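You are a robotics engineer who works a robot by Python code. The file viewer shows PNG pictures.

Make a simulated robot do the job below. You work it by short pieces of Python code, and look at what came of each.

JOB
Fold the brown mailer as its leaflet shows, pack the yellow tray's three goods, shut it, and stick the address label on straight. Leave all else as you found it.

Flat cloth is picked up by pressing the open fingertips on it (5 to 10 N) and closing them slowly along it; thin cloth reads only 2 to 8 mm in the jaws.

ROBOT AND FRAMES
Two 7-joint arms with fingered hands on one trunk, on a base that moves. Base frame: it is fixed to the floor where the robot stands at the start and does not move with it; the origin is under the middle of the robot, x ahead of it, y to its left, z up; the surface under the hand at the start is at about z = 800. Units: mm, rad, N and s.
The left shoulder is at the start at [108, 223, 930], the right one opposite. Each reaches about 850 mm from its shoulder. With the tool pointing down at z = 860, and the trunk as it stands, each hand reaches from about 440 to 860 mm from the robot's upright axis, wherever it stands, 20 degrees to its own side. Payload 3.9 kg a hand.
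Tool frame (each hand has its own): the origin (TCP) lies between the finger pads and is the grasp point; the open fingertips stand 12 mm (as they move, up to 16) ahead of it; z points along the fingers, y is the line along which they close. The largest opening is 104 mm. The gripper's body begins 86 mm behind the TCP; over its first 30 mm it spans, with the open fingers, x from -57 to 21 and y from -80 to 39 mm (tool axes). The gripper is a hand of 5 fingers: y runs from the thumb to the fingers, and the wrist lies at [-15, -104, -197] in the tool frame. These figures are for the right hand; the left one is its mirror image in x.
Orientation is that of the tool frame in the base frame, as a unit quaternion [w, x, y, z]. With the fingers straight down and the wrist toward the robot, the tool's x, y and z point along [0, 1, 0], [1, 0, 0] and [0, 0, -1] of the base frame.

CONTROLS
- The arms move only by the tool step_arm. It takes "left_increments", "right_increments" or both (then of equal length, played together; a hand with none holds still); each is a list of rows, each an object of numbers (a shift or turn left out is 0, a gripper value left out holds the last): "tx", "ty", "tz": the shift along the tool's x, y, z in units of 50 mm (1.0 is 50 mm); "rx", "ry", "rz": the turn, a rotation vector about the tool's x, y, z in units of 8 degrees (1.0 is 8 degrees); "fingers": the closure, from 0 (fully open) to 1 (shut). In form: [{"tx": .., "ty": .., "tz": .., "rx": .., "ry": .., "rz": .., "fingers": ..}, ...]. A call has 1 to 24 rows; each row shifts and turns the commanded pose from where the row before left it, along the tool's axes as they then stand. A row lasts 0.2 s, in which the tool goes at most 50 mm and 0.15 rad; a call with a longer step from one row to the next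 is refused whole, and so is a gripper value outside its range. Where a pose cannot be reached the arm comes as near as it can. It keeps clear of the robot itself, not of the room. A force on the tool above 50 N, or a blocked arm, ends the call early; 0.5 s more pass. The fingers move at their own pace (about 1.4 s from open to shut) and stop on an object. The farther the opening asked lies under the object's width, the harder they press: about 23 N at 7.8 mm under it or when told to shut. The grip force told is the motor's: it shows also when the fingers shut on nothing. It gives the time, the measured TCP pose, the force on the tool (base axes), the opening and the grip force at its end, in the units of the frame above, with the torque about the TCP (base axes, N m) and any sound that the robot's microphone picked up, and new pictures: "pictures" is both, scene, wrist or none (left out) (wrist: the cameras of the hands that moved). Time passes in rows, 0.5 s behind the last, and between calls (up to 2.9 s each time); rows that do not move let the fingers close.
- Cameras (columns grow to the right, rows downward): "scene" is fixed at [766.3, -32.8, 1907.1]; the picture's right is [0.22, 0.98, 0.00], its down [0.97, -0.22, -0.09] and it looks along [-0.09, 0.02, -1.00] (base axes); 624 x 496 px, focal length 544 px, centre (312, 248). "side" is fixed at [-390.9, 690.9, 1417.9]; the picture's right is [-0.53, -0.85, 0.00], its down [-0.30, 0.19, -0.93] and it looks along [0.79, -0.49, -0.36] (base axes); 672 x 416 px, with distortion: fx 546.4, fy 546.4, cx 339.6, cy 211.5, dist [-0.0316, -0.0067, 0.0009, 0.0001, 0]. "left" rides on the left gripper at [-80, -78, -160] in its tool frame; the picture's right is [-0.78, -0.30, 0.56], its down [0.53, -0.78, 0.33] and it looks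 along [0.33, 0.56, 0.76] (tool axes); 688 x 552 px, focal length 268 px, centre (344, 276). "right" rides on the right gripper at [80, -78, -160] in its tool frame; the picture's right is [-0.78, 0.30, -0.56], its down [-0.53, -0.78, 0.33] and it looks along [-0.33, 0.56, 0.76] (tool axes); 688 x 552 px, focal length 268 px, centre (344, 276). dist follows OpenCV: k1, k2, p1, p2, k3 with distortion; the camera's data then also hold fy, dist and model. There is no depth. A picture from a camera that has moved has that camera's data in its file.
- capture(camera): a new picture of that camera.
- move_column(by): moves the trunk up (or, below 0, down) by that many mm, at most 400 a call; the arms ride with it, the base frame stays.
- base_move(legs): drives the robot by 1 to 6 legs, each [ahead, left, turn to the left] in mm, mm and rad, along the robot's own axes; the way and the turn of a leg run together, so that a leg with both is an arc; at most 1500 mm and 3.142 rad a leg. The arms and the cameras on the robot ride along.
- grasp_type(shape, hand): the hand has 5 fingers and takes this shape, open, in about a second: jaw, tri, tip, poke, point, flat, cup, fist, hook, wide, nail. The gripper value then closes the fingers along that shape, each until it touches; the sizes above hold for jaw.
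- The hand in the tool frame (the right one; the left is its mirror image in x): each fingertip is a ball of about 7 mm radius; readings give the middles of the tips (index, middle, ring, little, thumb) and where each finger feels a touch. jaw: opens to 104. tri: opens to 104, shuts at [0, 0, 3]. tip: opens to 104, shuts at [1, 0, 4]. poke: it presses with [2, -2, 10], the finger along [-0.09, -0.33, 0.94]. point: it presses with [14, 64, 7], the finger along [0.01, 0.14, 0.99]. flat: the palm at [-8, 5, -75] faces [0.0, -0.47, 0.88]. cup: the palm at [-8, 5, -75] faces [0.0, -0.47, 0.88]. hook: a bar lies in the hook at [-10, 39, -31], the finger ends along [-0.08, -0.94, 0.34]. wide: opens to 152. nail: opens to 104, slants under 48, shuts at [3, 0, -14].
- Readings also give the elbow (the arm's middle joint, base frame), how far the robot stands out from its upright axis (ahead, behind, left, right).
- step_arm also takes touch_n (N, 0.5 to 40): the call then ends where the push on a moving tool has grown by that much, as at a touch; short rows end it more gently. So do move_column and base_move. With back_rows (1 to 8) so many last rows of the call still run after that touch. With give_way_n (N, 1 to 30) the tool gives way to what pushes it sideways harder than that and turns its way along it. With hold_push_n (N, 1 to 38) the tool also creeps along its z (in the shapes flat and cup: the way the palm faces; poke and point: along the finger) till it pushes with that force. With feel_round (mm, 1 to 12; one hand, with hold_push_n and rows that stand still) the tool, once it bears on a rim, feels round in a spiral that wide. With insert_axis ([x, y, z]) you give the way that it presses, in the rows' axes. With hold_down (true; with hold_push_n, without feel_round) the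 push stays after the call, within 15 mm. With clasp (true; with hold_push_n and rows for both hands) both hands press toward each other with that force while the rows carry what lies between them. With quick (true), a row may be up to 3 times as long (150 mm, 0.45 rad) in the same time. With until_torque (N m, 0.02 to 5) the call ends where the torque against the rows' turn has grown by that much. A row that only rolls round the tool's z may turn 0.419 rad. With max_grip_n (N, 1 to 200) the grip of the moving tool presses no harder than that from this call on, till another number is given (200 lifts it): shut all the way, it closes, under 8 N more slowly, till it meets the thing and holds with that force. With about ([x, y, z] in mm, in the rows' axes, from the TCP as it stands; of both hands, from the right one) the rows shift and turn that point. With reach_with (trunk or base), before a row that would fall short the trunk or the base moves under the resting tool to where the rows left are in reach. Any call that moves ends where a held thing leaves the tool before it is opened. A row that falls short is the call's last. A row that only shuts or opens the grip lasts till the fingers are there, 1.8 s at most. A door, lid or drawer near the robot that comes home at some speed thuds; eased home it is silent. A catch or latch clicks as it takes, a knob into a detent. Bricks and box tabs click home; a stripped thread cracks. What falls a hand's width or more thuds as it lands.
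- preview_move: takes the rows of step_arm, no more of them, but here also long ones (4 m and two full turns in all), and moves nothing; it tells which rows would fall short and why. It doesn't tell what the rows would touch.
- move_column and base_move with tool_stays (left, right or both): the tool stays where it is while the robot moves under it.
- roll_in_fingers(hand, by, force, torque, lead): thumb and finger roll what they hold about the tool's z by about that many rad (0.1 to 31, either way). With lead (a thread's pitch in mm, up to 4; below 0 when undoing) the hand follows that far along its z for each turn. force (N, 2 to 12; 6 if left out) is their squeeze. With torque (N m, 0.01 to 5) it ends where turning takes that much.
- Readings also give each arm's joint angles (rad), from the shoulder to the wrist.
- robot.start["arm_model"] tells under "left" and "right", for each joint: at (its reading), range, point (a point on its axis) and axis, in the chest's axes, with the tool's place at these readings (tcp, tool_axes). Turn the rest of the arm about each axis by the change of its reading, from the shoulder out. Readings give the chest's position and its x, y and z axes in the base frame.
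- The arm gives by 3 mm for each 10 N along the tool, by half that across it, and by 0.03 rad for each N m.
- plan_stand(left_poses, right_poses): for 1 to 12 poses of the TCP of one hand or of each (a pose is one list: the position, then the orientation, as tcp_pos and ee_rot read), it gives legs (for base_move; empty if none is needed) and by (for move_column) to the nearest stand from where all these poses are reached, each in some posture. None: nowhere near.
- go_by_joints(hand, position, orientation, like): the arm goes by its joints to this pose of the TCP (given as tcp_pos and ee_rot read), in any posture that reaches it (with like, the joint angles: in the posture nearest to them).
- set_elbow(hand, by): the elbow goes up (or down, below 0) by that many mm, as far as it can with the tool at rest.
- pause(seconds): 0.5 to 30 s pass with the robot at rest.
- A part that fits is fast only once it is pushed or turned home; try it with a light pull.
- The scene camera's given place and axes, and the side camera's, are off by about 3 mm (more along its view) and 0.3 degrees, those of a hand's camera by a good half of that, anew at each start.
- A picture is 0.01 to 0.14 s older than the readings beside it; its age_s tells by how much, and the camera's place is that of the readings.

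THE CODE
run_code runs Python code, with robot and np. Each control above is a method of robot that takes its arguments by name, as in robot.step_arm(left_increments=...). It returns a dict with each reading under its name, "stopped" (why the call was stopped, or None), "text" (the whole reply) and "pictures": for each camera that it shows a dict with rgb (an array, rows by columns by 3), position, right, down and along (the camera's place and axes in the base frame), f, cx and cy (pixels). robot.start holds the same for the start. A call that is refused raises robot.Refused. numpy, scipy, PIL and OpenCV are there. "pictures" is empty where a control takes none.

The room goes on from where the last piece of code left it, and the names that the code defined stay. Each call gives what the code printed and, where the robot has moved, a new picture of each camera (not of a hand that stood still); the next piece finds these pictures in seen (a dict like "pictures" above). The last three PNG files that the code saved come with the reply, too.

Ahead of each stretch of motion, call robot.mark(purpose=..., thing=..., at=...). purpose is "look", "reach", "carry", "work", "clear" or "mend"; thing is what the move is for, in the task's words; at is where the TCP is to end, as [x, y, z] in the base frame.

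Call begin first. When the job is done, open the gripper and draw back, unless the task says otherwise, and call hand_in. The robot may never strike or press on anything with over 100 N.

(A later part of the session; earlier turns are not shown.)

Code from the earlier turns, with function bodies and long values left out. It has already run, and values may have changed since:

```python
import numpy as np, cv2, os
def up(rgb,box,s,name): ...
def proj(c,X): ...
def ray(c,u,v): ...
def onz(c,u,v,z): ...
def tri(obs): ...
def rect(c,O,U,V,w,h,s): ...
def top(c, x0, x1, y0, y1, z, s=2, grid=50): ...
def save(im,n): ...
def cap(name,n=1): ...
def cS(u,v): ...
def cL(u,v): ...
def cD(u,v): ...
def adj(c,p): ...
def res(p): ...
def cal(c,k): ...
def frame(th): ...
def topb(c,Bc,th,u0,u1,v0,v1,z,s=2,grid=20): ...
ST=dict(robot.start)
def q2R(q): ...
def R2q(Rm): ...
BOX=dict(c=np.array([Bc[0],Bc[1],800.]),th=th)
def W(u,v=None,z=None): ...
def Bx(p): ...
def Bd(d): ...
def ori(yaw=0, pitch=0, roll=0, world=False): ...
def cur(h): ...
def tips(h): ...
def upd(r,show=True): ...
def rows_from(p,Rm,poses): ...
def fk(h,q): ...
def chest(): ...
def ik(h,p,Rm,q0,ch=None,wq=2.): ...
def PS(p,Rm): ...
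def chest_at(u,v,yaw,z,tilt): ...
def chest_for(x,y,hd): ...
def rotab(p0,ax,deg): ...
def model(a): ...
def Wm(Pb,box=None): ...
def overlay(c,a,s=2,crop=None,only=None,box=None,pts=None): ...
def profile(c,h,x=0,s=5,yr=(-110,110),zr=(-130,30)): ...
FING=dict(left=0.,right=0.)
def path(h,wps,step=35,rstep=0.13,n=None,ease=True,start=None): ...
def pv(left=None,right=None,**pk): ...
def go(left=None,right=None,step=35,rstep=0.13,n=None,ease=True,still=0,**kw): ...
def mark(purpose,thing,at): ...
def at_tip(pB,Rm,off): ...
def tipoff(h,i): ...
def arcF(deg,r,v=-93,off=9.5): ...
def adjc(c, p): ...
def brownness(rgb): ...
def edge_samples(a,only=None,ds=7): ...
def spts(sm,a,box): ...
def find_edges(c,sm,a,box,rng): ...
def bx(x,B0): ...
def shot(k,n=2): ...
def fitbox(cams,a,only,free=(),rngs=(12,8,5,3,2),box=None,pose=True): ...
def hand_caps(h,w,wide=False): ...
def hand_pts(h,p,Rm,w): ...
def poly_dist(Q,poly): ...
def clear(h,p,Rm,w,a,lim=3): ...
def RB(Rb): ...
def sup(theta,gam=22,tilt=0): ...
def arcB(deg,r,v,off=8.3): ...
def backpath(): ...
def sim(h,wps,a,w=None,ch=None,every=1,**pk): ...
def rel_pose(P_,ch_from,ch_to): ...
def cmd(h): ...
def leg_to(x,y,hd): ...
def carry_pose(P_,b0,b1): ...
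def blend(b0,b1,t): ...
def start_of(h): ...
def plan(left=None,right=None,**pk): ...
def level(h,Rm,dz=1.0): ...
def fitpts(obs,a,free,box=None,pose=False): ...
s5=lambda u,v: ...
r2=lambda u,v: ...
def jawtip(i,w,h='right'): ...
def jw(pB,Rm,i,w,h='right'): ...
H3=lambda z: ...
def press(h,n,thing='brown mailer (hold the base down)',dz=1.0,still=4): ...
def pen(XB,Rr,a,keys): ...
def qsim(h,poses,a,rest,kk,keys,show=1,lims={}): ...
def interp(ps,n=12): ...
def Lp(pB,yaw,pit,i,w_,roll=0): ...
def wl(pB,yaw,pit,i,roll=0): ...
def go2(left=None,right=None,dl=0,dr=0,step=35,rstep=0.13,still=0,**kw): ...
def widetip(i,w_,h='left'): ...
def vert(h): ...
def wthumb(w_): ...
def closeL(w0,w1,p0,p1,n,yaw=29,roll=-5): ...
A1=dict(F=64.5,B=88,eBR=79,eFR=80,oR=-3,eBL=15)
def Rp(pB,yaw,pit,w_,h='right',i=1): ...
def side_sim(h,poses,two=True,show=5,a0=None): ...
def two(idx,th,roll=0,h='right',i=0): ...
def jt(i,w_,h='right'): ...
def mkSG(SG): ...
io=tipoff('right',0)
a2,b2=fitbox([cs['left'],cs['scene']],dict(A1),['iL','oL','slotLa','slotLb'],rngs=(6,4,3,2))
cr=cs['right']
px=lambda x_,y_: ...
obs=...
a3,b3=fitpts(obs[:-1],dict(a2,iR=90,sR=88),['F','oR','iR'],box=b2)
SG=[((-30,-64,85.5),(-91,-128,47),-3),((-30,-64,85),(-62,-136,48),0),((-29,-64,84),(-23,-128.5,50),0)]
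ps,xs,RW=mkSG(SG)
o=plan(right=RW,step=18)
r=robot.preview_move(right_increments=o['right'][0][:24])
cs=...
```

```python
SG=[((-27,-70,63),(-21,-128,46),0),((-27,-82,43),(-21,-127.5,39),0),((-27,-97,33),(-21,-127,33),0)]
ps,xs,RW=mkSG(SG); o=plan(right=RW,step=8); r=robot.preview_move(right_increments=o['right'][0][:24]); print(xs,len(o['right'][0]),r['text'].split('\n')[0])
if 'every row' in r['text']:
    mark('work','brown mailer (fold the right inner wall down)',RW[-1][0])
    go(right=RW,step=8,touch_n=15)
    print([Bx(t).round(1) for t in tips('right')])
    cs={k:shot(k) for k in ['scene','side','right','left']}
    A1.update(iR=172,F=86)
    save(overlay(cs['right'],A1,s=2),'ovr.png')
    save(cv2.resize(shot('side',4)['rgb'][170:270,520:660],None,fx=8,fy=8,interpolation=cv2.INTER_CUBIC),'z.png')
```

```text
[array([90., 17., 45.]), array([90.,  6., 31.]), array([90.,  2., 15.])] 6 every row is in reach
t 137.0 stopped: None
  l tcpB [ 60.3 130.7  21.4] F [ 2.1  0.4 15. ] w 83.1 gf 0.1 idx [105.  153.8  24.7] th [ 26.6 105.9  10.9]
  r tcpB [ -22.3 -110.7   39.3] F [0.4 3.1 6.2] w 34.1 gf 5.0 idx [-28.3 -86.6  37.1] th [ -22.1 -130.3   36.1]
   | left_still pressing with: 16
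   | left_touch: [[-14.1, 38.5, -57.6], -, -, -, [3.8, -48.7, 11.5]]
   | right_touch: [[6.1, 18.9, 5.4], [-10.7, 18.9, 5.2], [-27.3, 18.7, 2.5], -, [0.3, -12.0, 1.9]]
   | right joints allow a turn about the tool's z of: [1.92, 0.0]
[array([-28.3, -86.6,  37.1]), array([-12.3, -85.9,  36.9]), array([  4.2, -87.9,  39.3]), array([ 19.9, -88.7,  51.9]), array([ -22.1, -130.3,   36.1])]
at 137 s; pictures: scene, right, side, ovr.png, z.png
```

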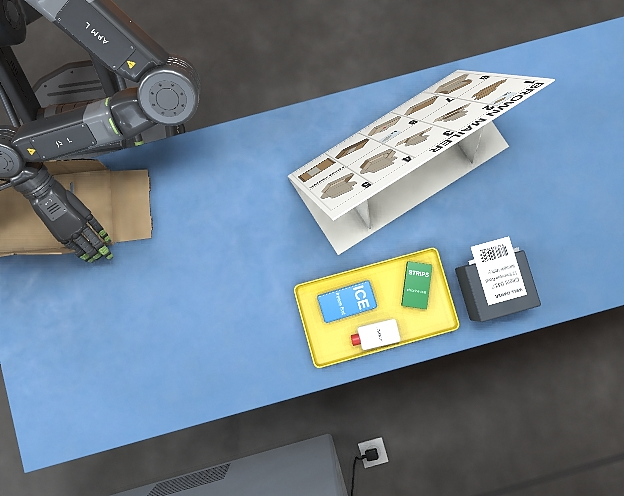

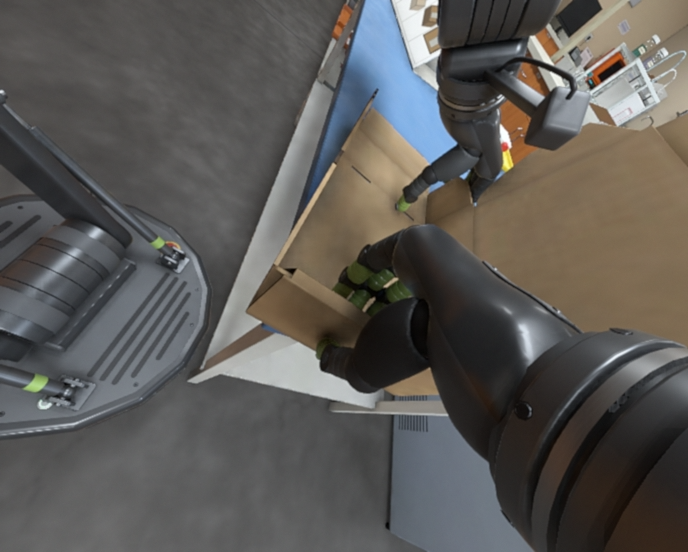

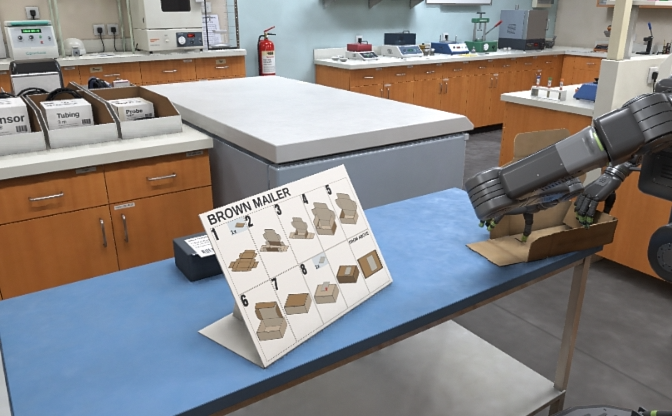

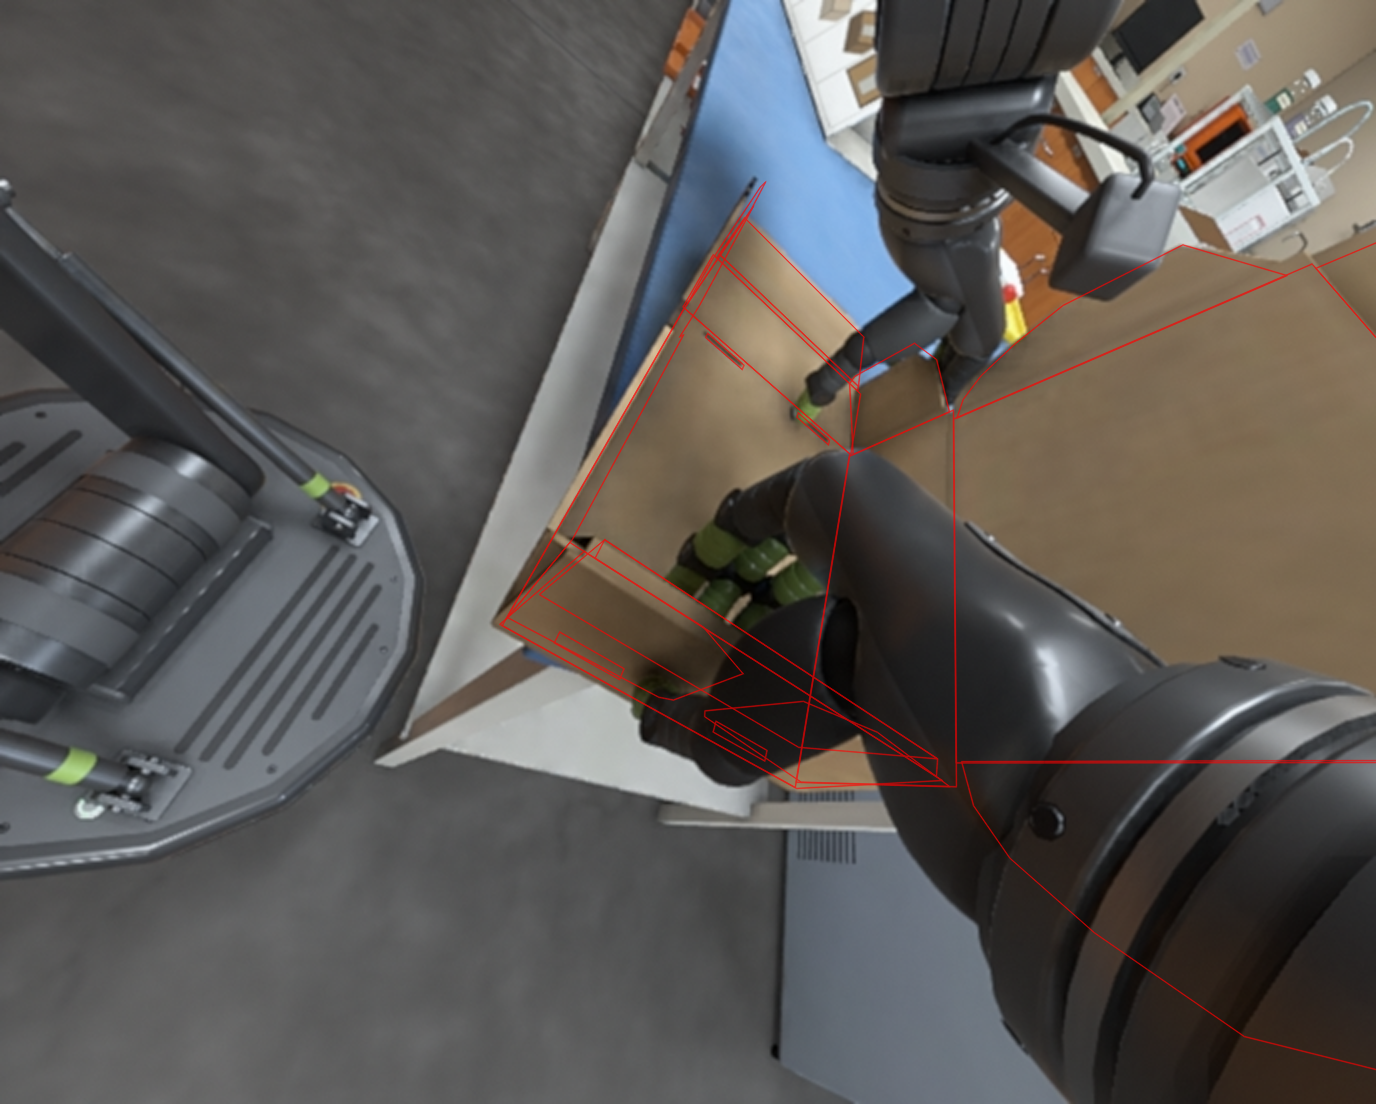

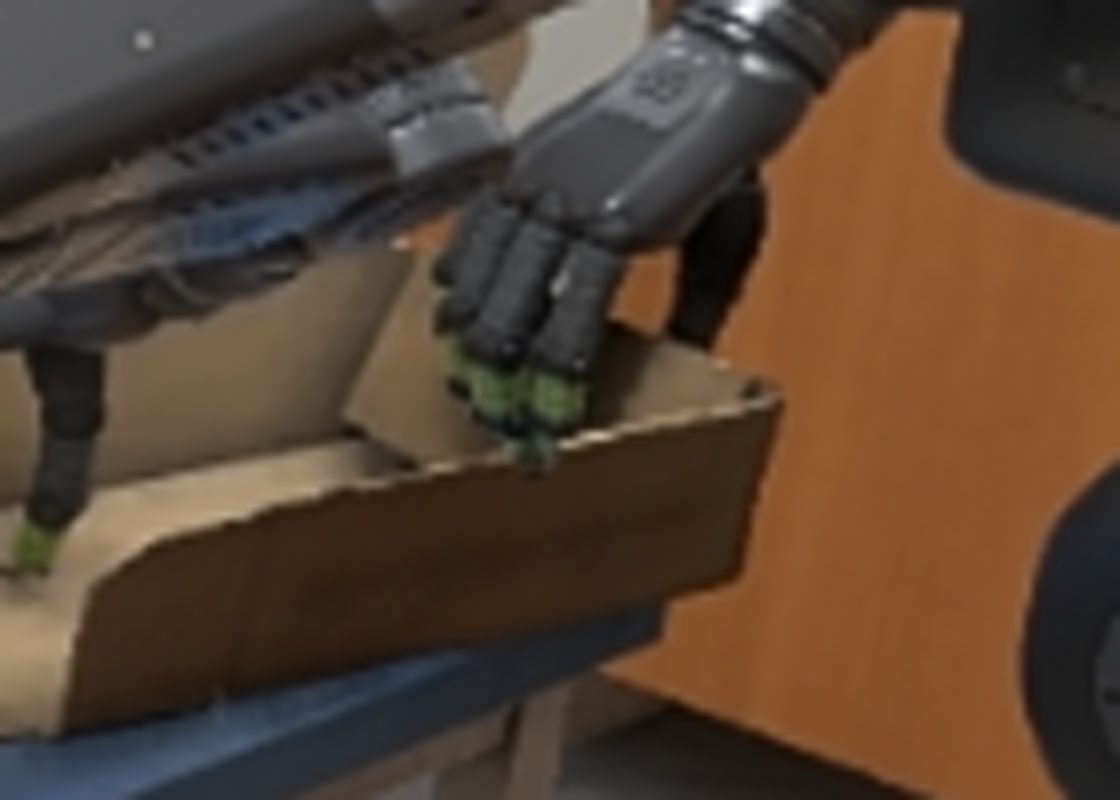

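```python
RW=[(W(-22,-114.5,36),ori(90,0),1.0)]
mark('work','brown mailer (press the right inner wall against the ears)',RW[-1][0])
go(right=RW,n=4,still=3,max_grip_n=20)
print([Bx(t).round(1) for t in tips('right')])
cs={k:shot(k) for k in ['scene','side','right','left']}
A1.update(iR=179,F=86)
save(overlay(cs['right'],A1,s=4,crop=(220,200,500,420)),'ovr.png')
save(cv2.resize(shot('side',4)['rgb'][170:270,520:660],None,fx=8,fy=8,interpolation=cv2.INTER_CUBIC),'z.png')
```

```text
t 138.5 stopped: None
  l tcpB [ 60.3 130.6  21.4] F [ 1.   1.7 15.2] w 83.1 gf 0.2 idx [105.1 153.7  24.7] th [ 26.6 105.8  10.9]
  r tcpB [ -22.9 -111.8   40.6] F [1.3 4.2 5.6] w 33.6 gf 5.1 idx [-28.6 -87.7  37.6] th [ -22.7 -130.8   38.6]
   | left_mean force: [2.04, 1.18, 16.01]
   | left_still pressing with: 16
   | left_touch: [[-15.2, 38.7, -59.0], -, -, -, [4.5, -49.0, 11.2]]
   | right_mean force: [1.51, 3.87, 5.55]
   | right_touch: [[5.5, 18.8, 4.9], [-10.4, 19.8, 5.9], [-27.3, 17.8, 3.0], -, -]
   | right joints allow a turn about the tool's z of: [2.618, 0.0]
[array([-28.6, -87.7,  37.6]), array([-11.7, -86.9,  37.2]), array([  3.8, -89.2,  40.2]), array([ 19.4, -89.8,  52.9]), array([ -22.7, -130.8,   38.6])]
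at 139 s; pictures: scene, side, ovr.png, z.png
```

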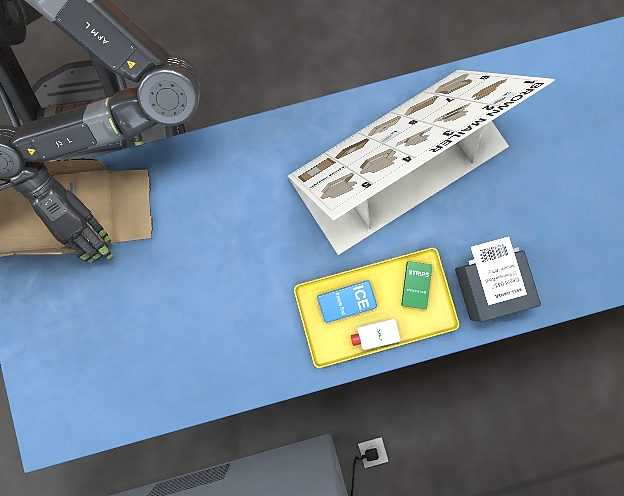

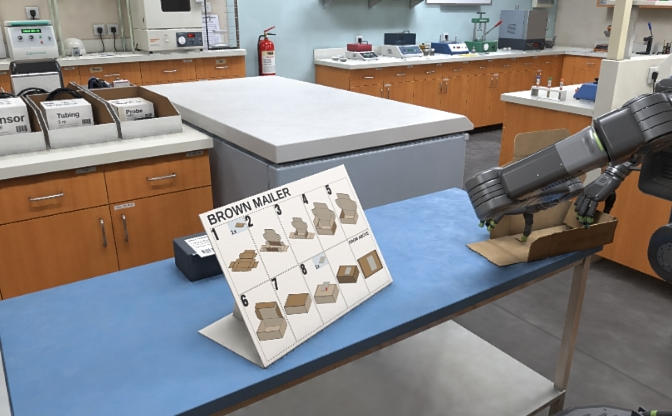

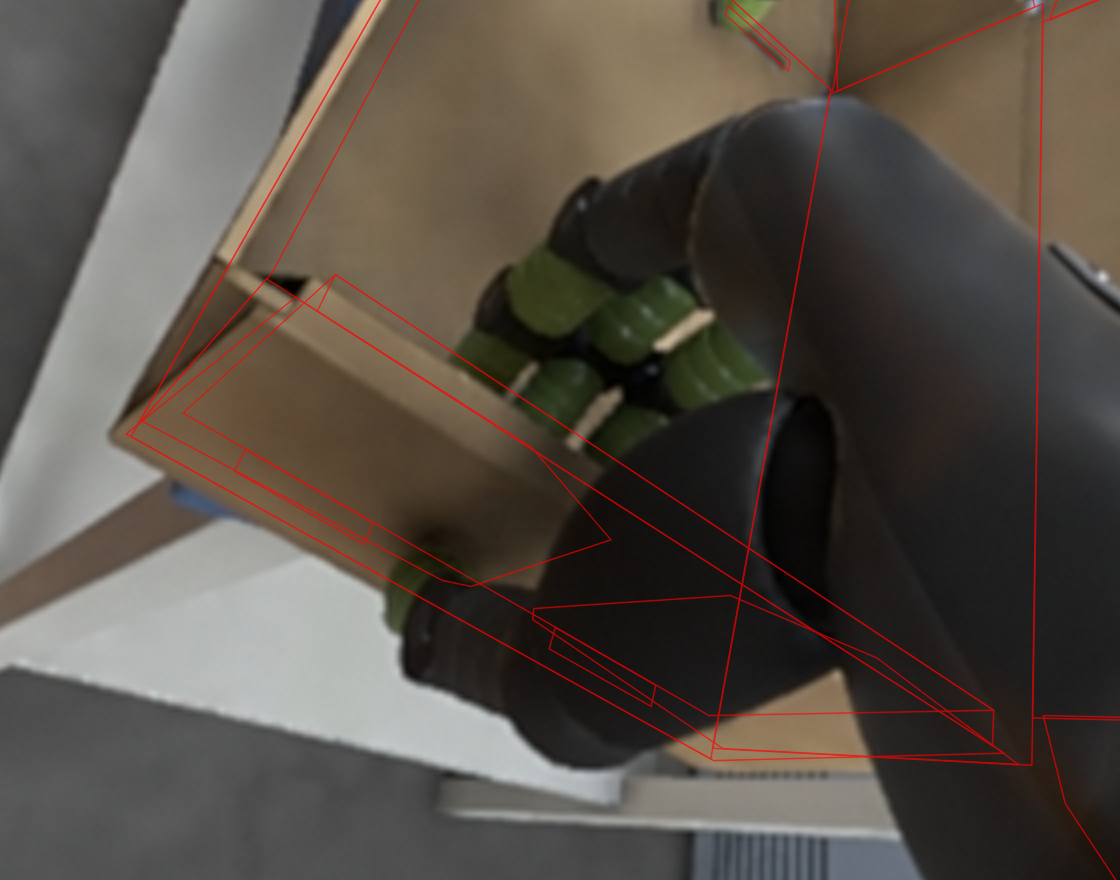

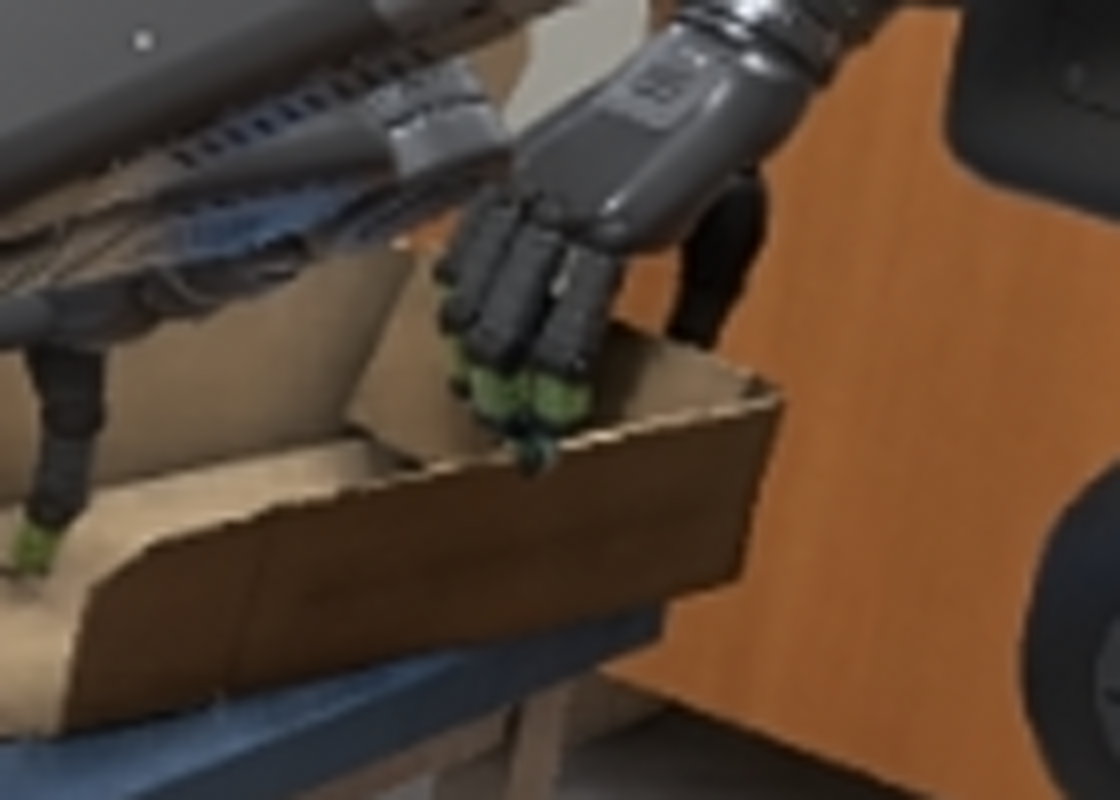

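```python
print(ST['text'])
print(Bx(cmd('right')[0]))
cr=cs['right']; px=lambda x_,y_:np.array([220+x_/4,200+y_/4]); sd=shot('side',4); ps_=lambda x_,y_:np.array([520+x_/8,170+y_/8])
a2,b2=fitbox([cs['left'],cs['scene']],dict(A1),['iL','oL','slotLa','slotLb'],rngs=(6,4,3,2))
obs=[(cr,'oR',(-77.5,-118),px(112,436)),(cr,'F',(-149.5,-115.5),px(222,260)),(cr,'oR',(-77.5,-192),px(262,308)),(sd,'iR',(70.7,-269.3),ps_(345,414)),(sd,'iR',(74,-198.5),ps_(420,245)),(sd,'F',(-149.5,-115.5),ps_(780,400))]
a3,b3=fitpts(obs,dict(a2,iR=150),['F','oR','iR'],box=b2)
a3,b3=fitpts(obs,dict(a2,iR=150),['F','oR','iR'],box=b2,pose=True)
save(cv2.resize(shot('right',4)['rgb'][240:330,235:345],None,fx=10,fy=10,interpolation=cv2.INTER_CUBIC),'z.png')
```

```text
t: 138.5
left_tcp_pos: [550.7, -450.5, 821.8]
left_ee_rot: [0.087, 0.533, 0.84, 0.043]
left_contact_force: [1.2, 1.5, 15.2]
left_mean force: [2.04, 1.18, 16.01]
left_still pressing with: 16
left_moment: [-0.3, 0.55, 0.06]
left_grip_width: 83.1
left_finger_force: 0.2
left_shape: wide
left_fingertips: [[-5.0, 49.9, 5.5], [11.6, 50.3, 3.7], [26.8, 72.0, -6.5], [43.5, 45.3, -13.0], [-1.7, -43.0, 3.6]]
left_touch: [[-15.2, 38.7, -59.0], -, -, -, [4.5, -49.0, 11.2]]
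left_joint angles: [0.869, 0.714, -1.543, 2.138, 0.087, -1.73, 1.97]
left_elbow: [384.1, -182.0, 1034.6]
right_tcp_pos: [435.0, -679.2, 841.0]
right_ee_rot: [0.001, 0.07, 0.998, 0.001]
right_contact_force: [1.9, 4.0, 5.6]
right_mean force: [1.51, 3.87, 5.55]
right_moment: [0.13, -0.03, 0.03]
right_grip_width: 33.6
right_finger_force: 5.1
right_shape: jaw
right_fingertips: [[5.8, 24.1, 3.0], [-11.1, 24.9, 3.5], [-26.6, 22.7, 0.5], [-42.2, 22.1, -12.2], [-0.2, -19.0, 2.0]]
right_touch: [[5.5, 18.8, 4.9], [-10.4, 19.8, 5.9], [-27.3, 17.8, 3.0], -, -]
right_joint angles: [1.822, 0.557, -2.505, 2.119, 0.962, -0.145, 0.368]
right_elbow: [399.4, -992.9, 1256.4]
right joints allow a turn about the tool's z of: [2.618, 0.0]
trunk travel left (down, up): [-323.0, 68.0]
robot x, y, heading: [136.8, -582.3, -0.082]
stands out: [456.0, 355.0, 487.0, 462.0]
chest position: [114.6, -582.3, 1205.9]
chest axes: [[0.9963, -0.0836, -0.0194], [0.0836, 0.9965, -0.0006], [0.0193, -0.001, 0.9998]]
[ -22.07919504 -114.45885948   35.50052173]
fit n [4, 42] med 0.18 [ 473.2 -572.5  800.4] -7.68 {'F': 86, 'B': 81, 'eBR': 90, 'eFR': 90, 'oR': 90.5, 'eBL': 15, 'iR': 179}
{'F': 80.3, 'B': 81.0, 'eBR': 90.0, 'eFR': 90.0, 'oR': 90.1, 'eBL': 15.0, 'iR': 155.4} [ 473.2 -572.5  800.4] -7.68 [ 3.8  1.3  0.6 -1.1  8.4  0.6 -0.2  0.5  0.1 -0.5  1.9 -0.3]
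{'F': 83.3, 'B': 81.0, 'eBR': 90.0, 'eFR': 90.0, 'oR': 88.8, 'eBL': 15.0, 'iR': 153.2} [ 466.1 -569.8  800.4] -5.89 [-1.2 -0.3  0.2 -0.1  0.8  0.3 -0.4  0.8  0.6 -0.   2.2 -0.6]
at 139 s; pictures: scene, side, z.png
```

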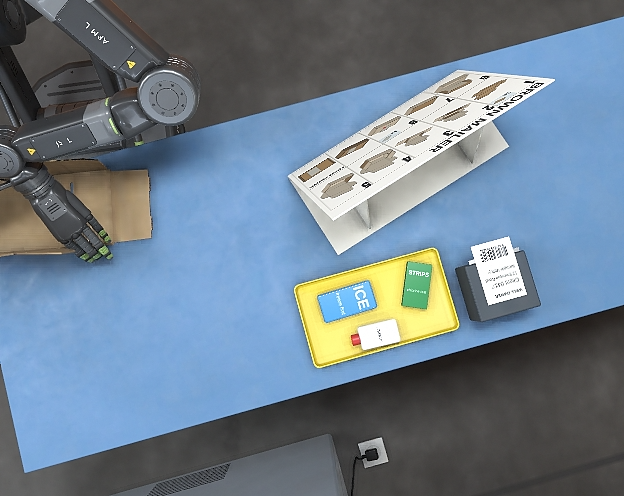

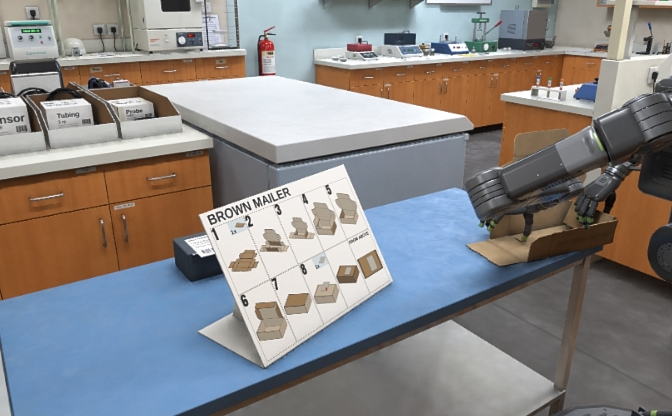

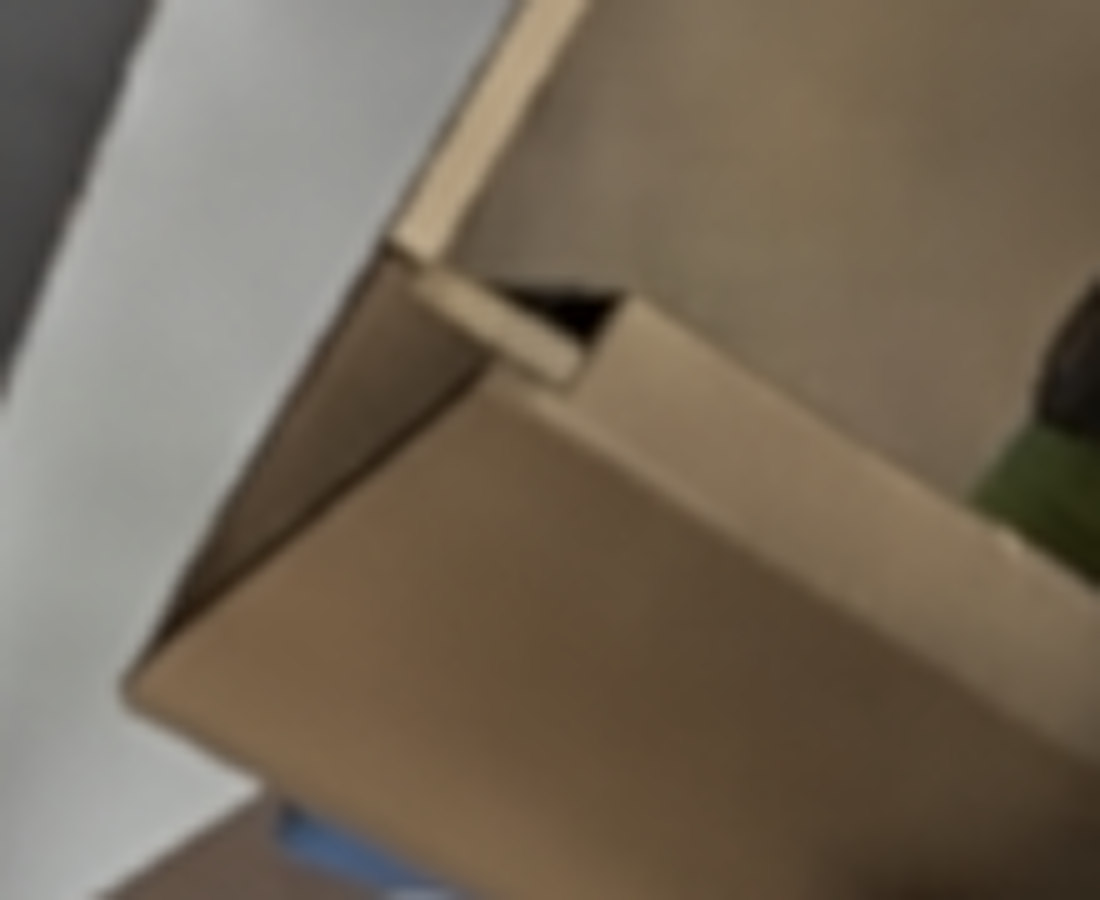

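```python
pc,_=cmd('right'); Rm=ori(90,0)
p1=W(-22,-112,38.5); R1=ori(90,5)
rows=rows_from(pc,Rm,[(p1,R1,1-44/104),(p1,R1,1-44/104),(p1,R1,1.0)])+[{'tx':0.}]*4
mark('work','brown mailer (press the right inner wall against the ears)',p1)
upd(robot.step_arm(right_increments=rows,max_grip_n=200)); FING['right']=1.
print([Bx(t).round(1) for t in tips('right')])
cs={k:shot(k) for k in ['scene','side','right','left']}
save(cv2.resize(cs['right']['rgb'][200:420,220:500],None,fx=4,fy=4,interpolation=cv2.INTER_CUBIC),'ovr.png')
save(cv2.resize(shot('side',4)['rgb'][170:270,520:660],None,fx=8,fy=8,interpolation=cv2.INTER_CUBIC),'z.png')
```

```text
t 141.9 stopped: None
  l tcpB [ 60.4 130.6  21.4] F [ 1.   3.4 15.6] w 83.1 gf 0.2 idx [105.1 153.8  24.7] th [ 26.8 105.7  10.9]
  r tcpB [ -24.9 -114.5   37.4] F [-2.8 -8.4 -0.3] w 24.9 gf 22.7 idx [-30.8 -93.7  36.3] th [ -26.4 -123.9   35.2]
   | left_mean force: [2.09, 2.87, 15.32]
   | left_still pressing with: 16
   | left_touch: [[-15.3, 40.6, -59.2], -, -, -, [5.3, -48.0, 10.9]]
   | right_mean force: [-1.63, -2.69, 0.79]
   | right_touch: [[6.2, 16.4, 3.5], [-11.6, 16.1, 4.0], [-26.7, 15.8, 1.5], -, [1.4, -5.4, 2.3]]
   | right joints allow a turn about the tool's z of: [1.92, 0.0]
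[array([-30.8, -93.7,  36.3]), array([-14. , -93.8,  35. ]), array([  2.4, -94.6,  38. ]), array([ 17.6, -90. ,  51. ]), array([ -26.4, -123.9,   35.2])]
at 142 s; pictures: scene, right, side, ovr.png, z.png
```

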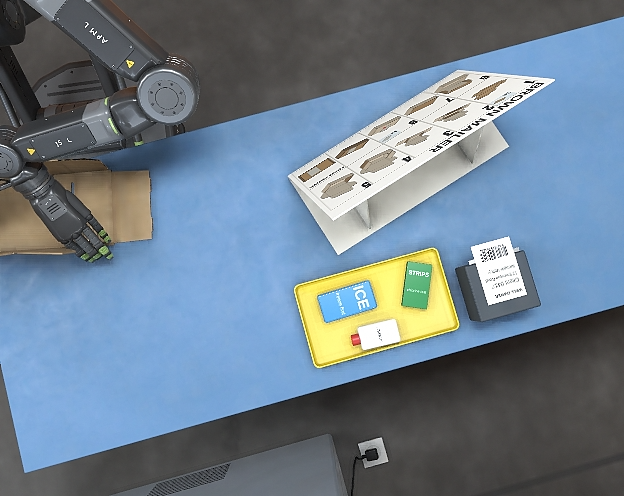

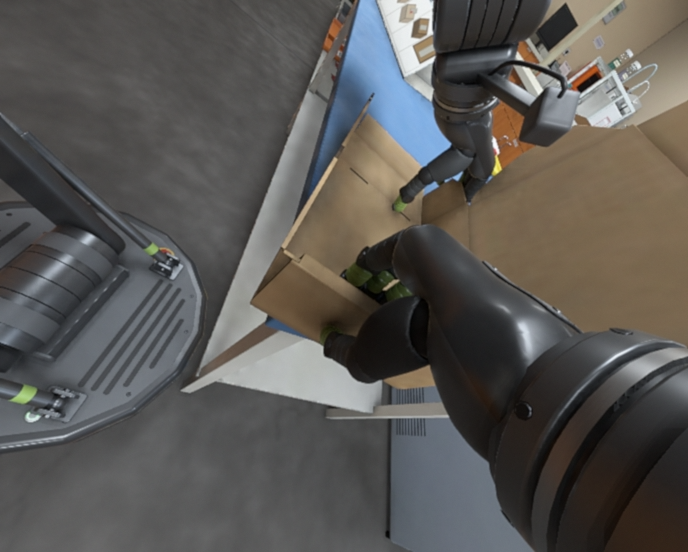

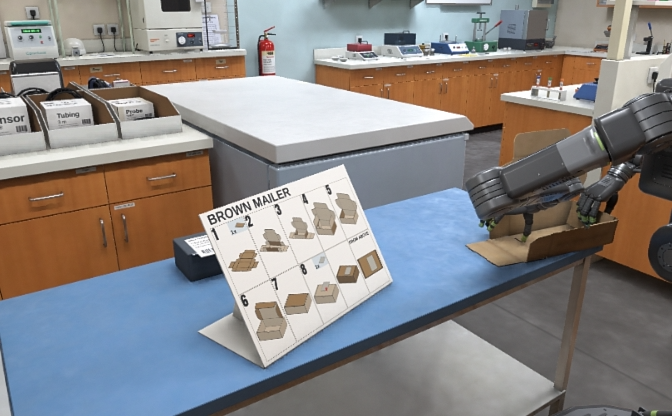

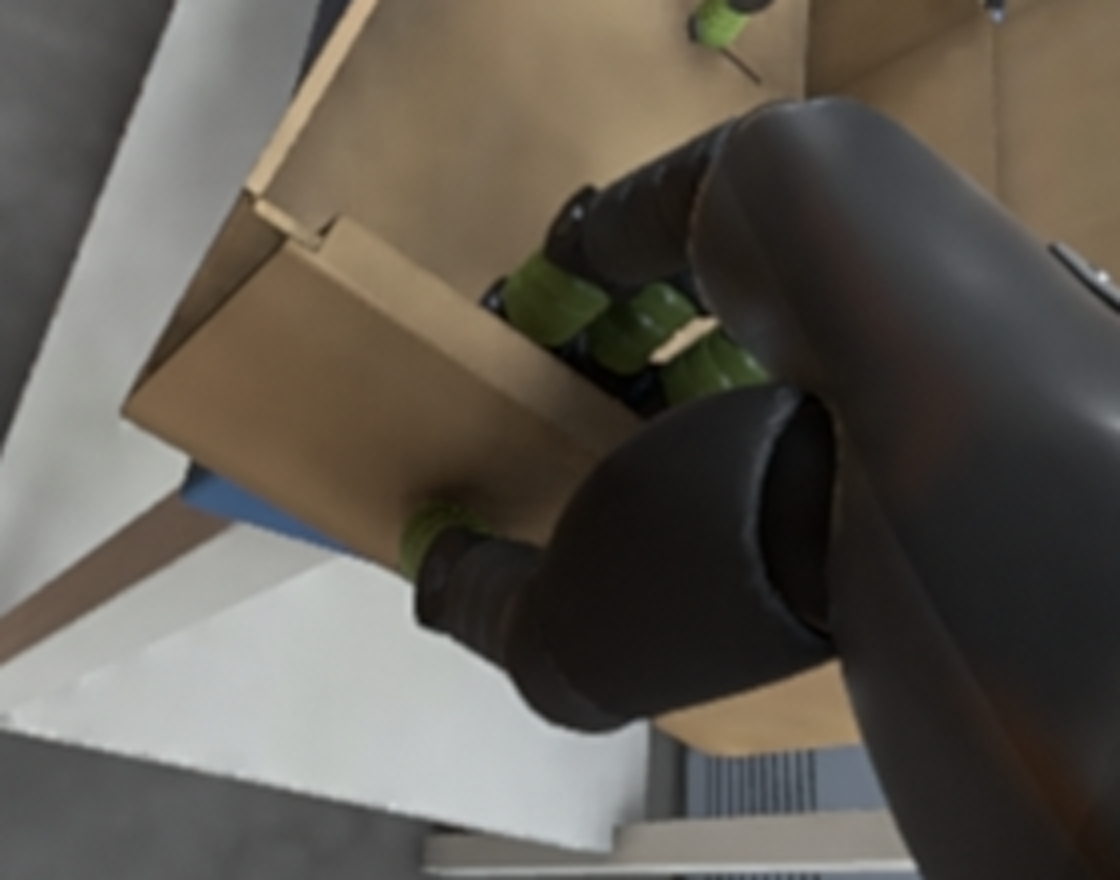

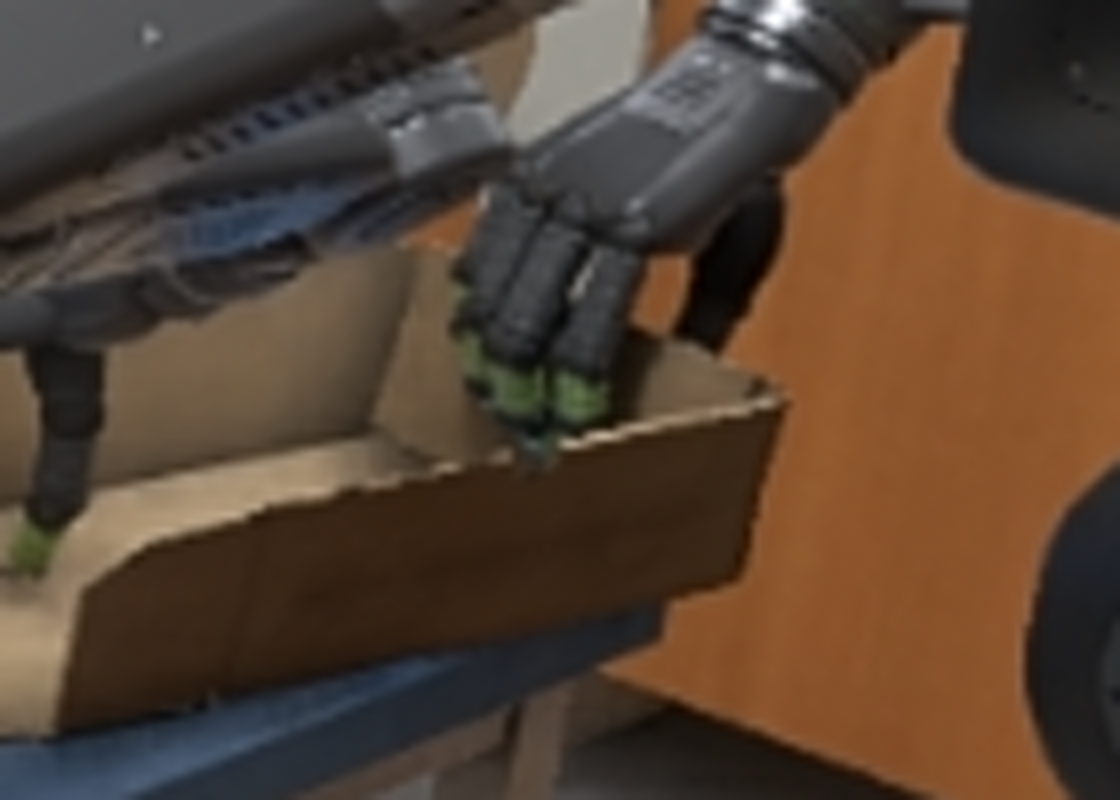

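```python
pc,_=cmd('right'); print(Bx(pc))
p1=W(-23,-114.5,40); R1=ori(90,14)
rows=path('right',[(p1,R1)],n=4,start=(pc,ori(90,5)))[0]+[{'tx':0.}]*3
mark('work','brown mailer (press the right inner wall against the ears)',p1)
upd(robot.step_arm(right_increments=rows))
print([Bx(t).round(1) for t in tips('right')])
cs={k:shot(k) for k in ['scene','side','right','left']}
save(cv2.resize(cs['right']['rgb'][200:420,220:500],None,fx=4,fy=4,interpolation=cv2.INTER_CUBIC),'ovr.png')
save(cv2.resize(shot('side',4)['rgb'][170:270,520:660],None,fx=8,fy=8,interpolation=cv2.INTER_CUBIC),'z.png')
```

```text
[ -21.89983299 -111.61956406   39.48634779]
t 143.5 stopped: None
  l tcpB [ 60.2 130.1  21.3] F [ 0.8  3.7 16.1] w 83.1 gf 0.4 idx [104.9 153.3  24.6] th [ 26.5 105.1  10.8]
  r tcpB [ -25.3 -117.    38.3] F [-2.  -6.1  0.4] w 24.9 gf 22.7 idx [-31.2 -96.3  40.5] th [ -26.2 -125.5   35.6]
   | left_mean force: [2.13, 3.97, 15.29]
   | left_still pressing with: 16
   | left_touch: [[-15.3, 39.3, -58.7], -, -, -, [5.0, -48.0, 11.4]]
   | right_mean force: [-2.72, -5.37, -0.2]
   | right_touch: [[5.7, 15.2, 3.3], [-11.0, 16.6, 3.2], [-26.5, 14.8, 1.2], -, [0.7, -4.0, 2.0]]
   | right joints allow a turn about the tool's z of: [2.094, 0.0]
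[array([-31.2, -96.3,  40.5]), array([-14.4, -96.1,  39.3]), array([  2.2, -96.6,  42.8]), array([ 16.9, -97.4,  54.8]), array([ -26.2, -125.5,   35.6])]
at 144 s; pictures: scene, right, side, ovr.png, z.png
```

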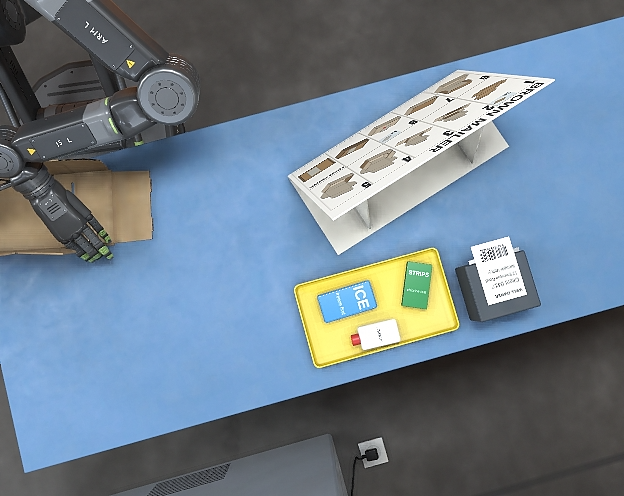

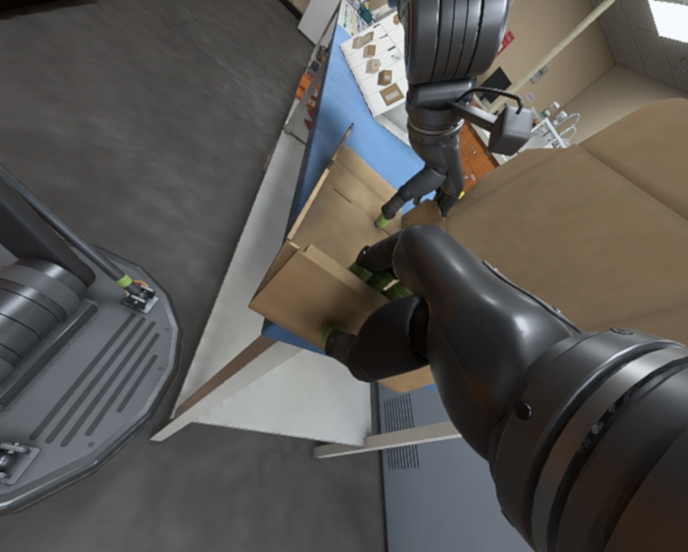

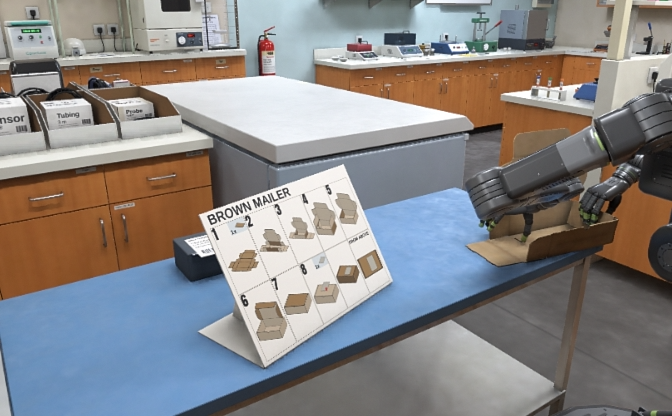

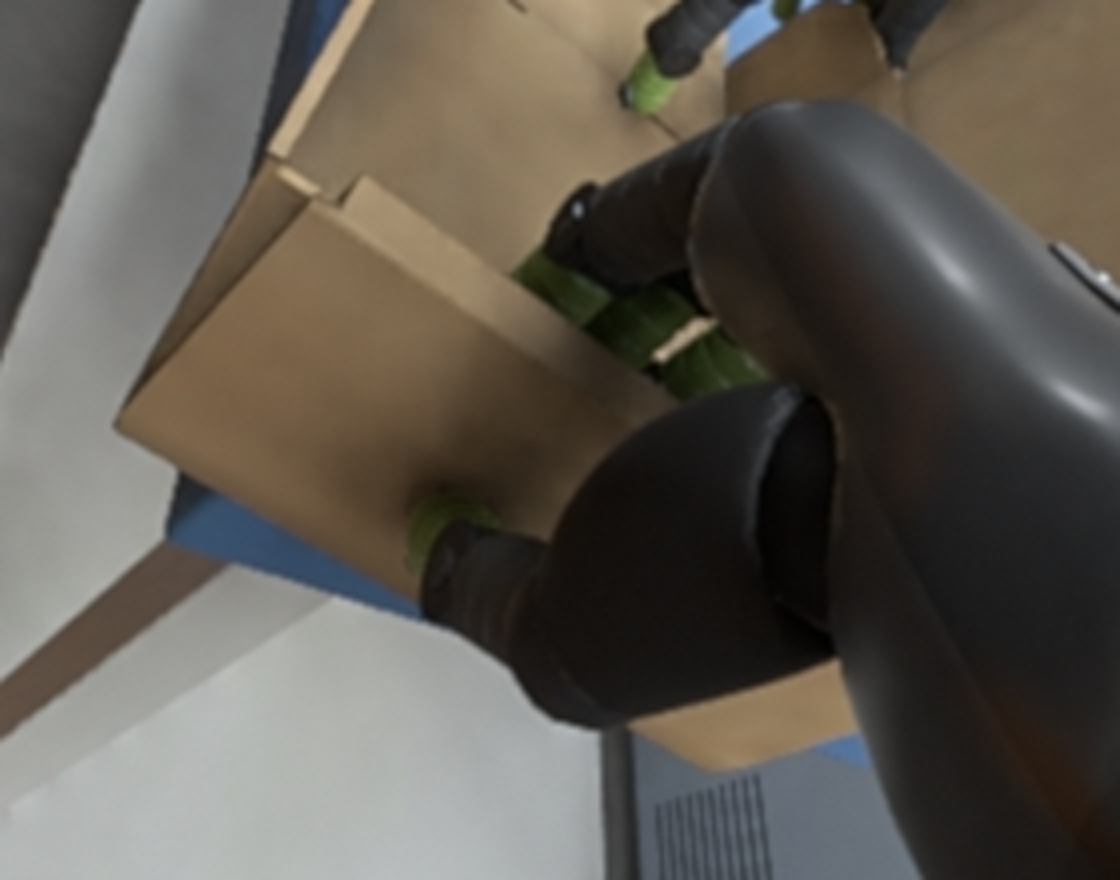

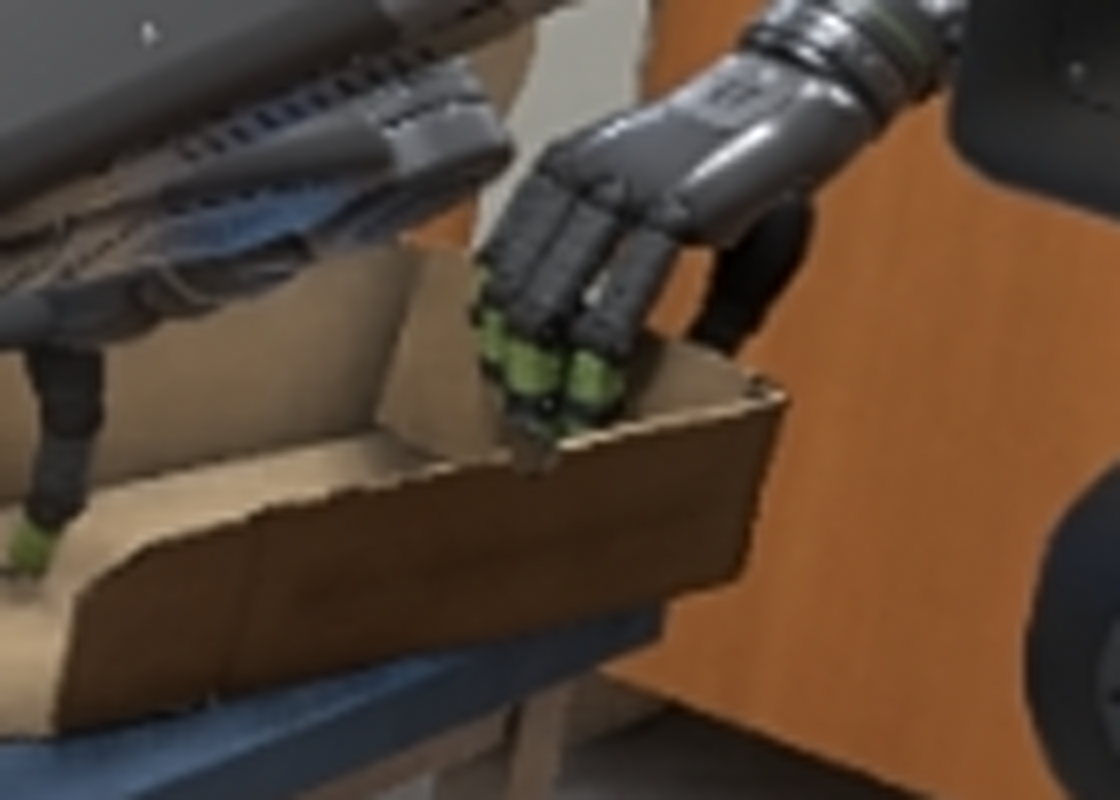

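```python
cr=shot('right',8); sd=shot('side',12)
z_=cv2.resize(cr['rgb'][225:295,275:365],None,fx=12,fy=12,interpolation=cv2.INTER_CUBIC); save(z_,'z1.png')
z2=cv2.resize(sd['rgb'][192:240,558:626],None,fx=18,fy=18,interpolation=cv2.INTER_CUBIC).astype(float); z2=np.clip((z2/255)**.8*330,0,255).astype(np.uint8); save(z2,'z2.png')
C=Bx(cr['position']); print(C)
for nm,(x_,y_) in dict(outer_top=(311,201),spine_out=(340,208),spine_in=(362,177),bottom=(115,428),spine_in2=(500,265),spine_out2=(470,298)).items():
    d=Bd(ray(cr,220+x_/4,200+y_/4)); print(nm,'elev',round(np.degrees(np.arctan2(-d[2],d[1])),2),'at z75',(C+d*(75-C[2])/d[2]).round(1),'at z0',(C+d*(0-C[2])/d[2]).round(1))
```

```text
[-106.18358338 -230.67245349  176.31298665]
outer_top elev 41.72 at z75 [ -83.  -117.1   75. ] at z0 [-65.9 -32.9   0. ]
spine_out elev 41.16 at z75 [ -78.8 -114.8   75. ] at z0 [-58.5 -29.    0. ]
spine_in elev 39.13 at z75 [ -77.6 -106.1   75. ] at z0 [-56.4 -13.9   0. ]
bottom elev 56.9 at z75 [ -91.8 -164.6   75. ] at z0 [ -81.2 -115.7    0. ]
spine_in2 elev 38.68 at z75 [ -51.2 -104.1   75. ] at z0 [-10.5 -10.4   0. ]
spine_out2 elev 41.17 at z75 [ -54.9 -114.8   75. ] at z0 [-16.9 -29.1   0. ]
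at 144 s; pictures: z1.png, z2.png
```

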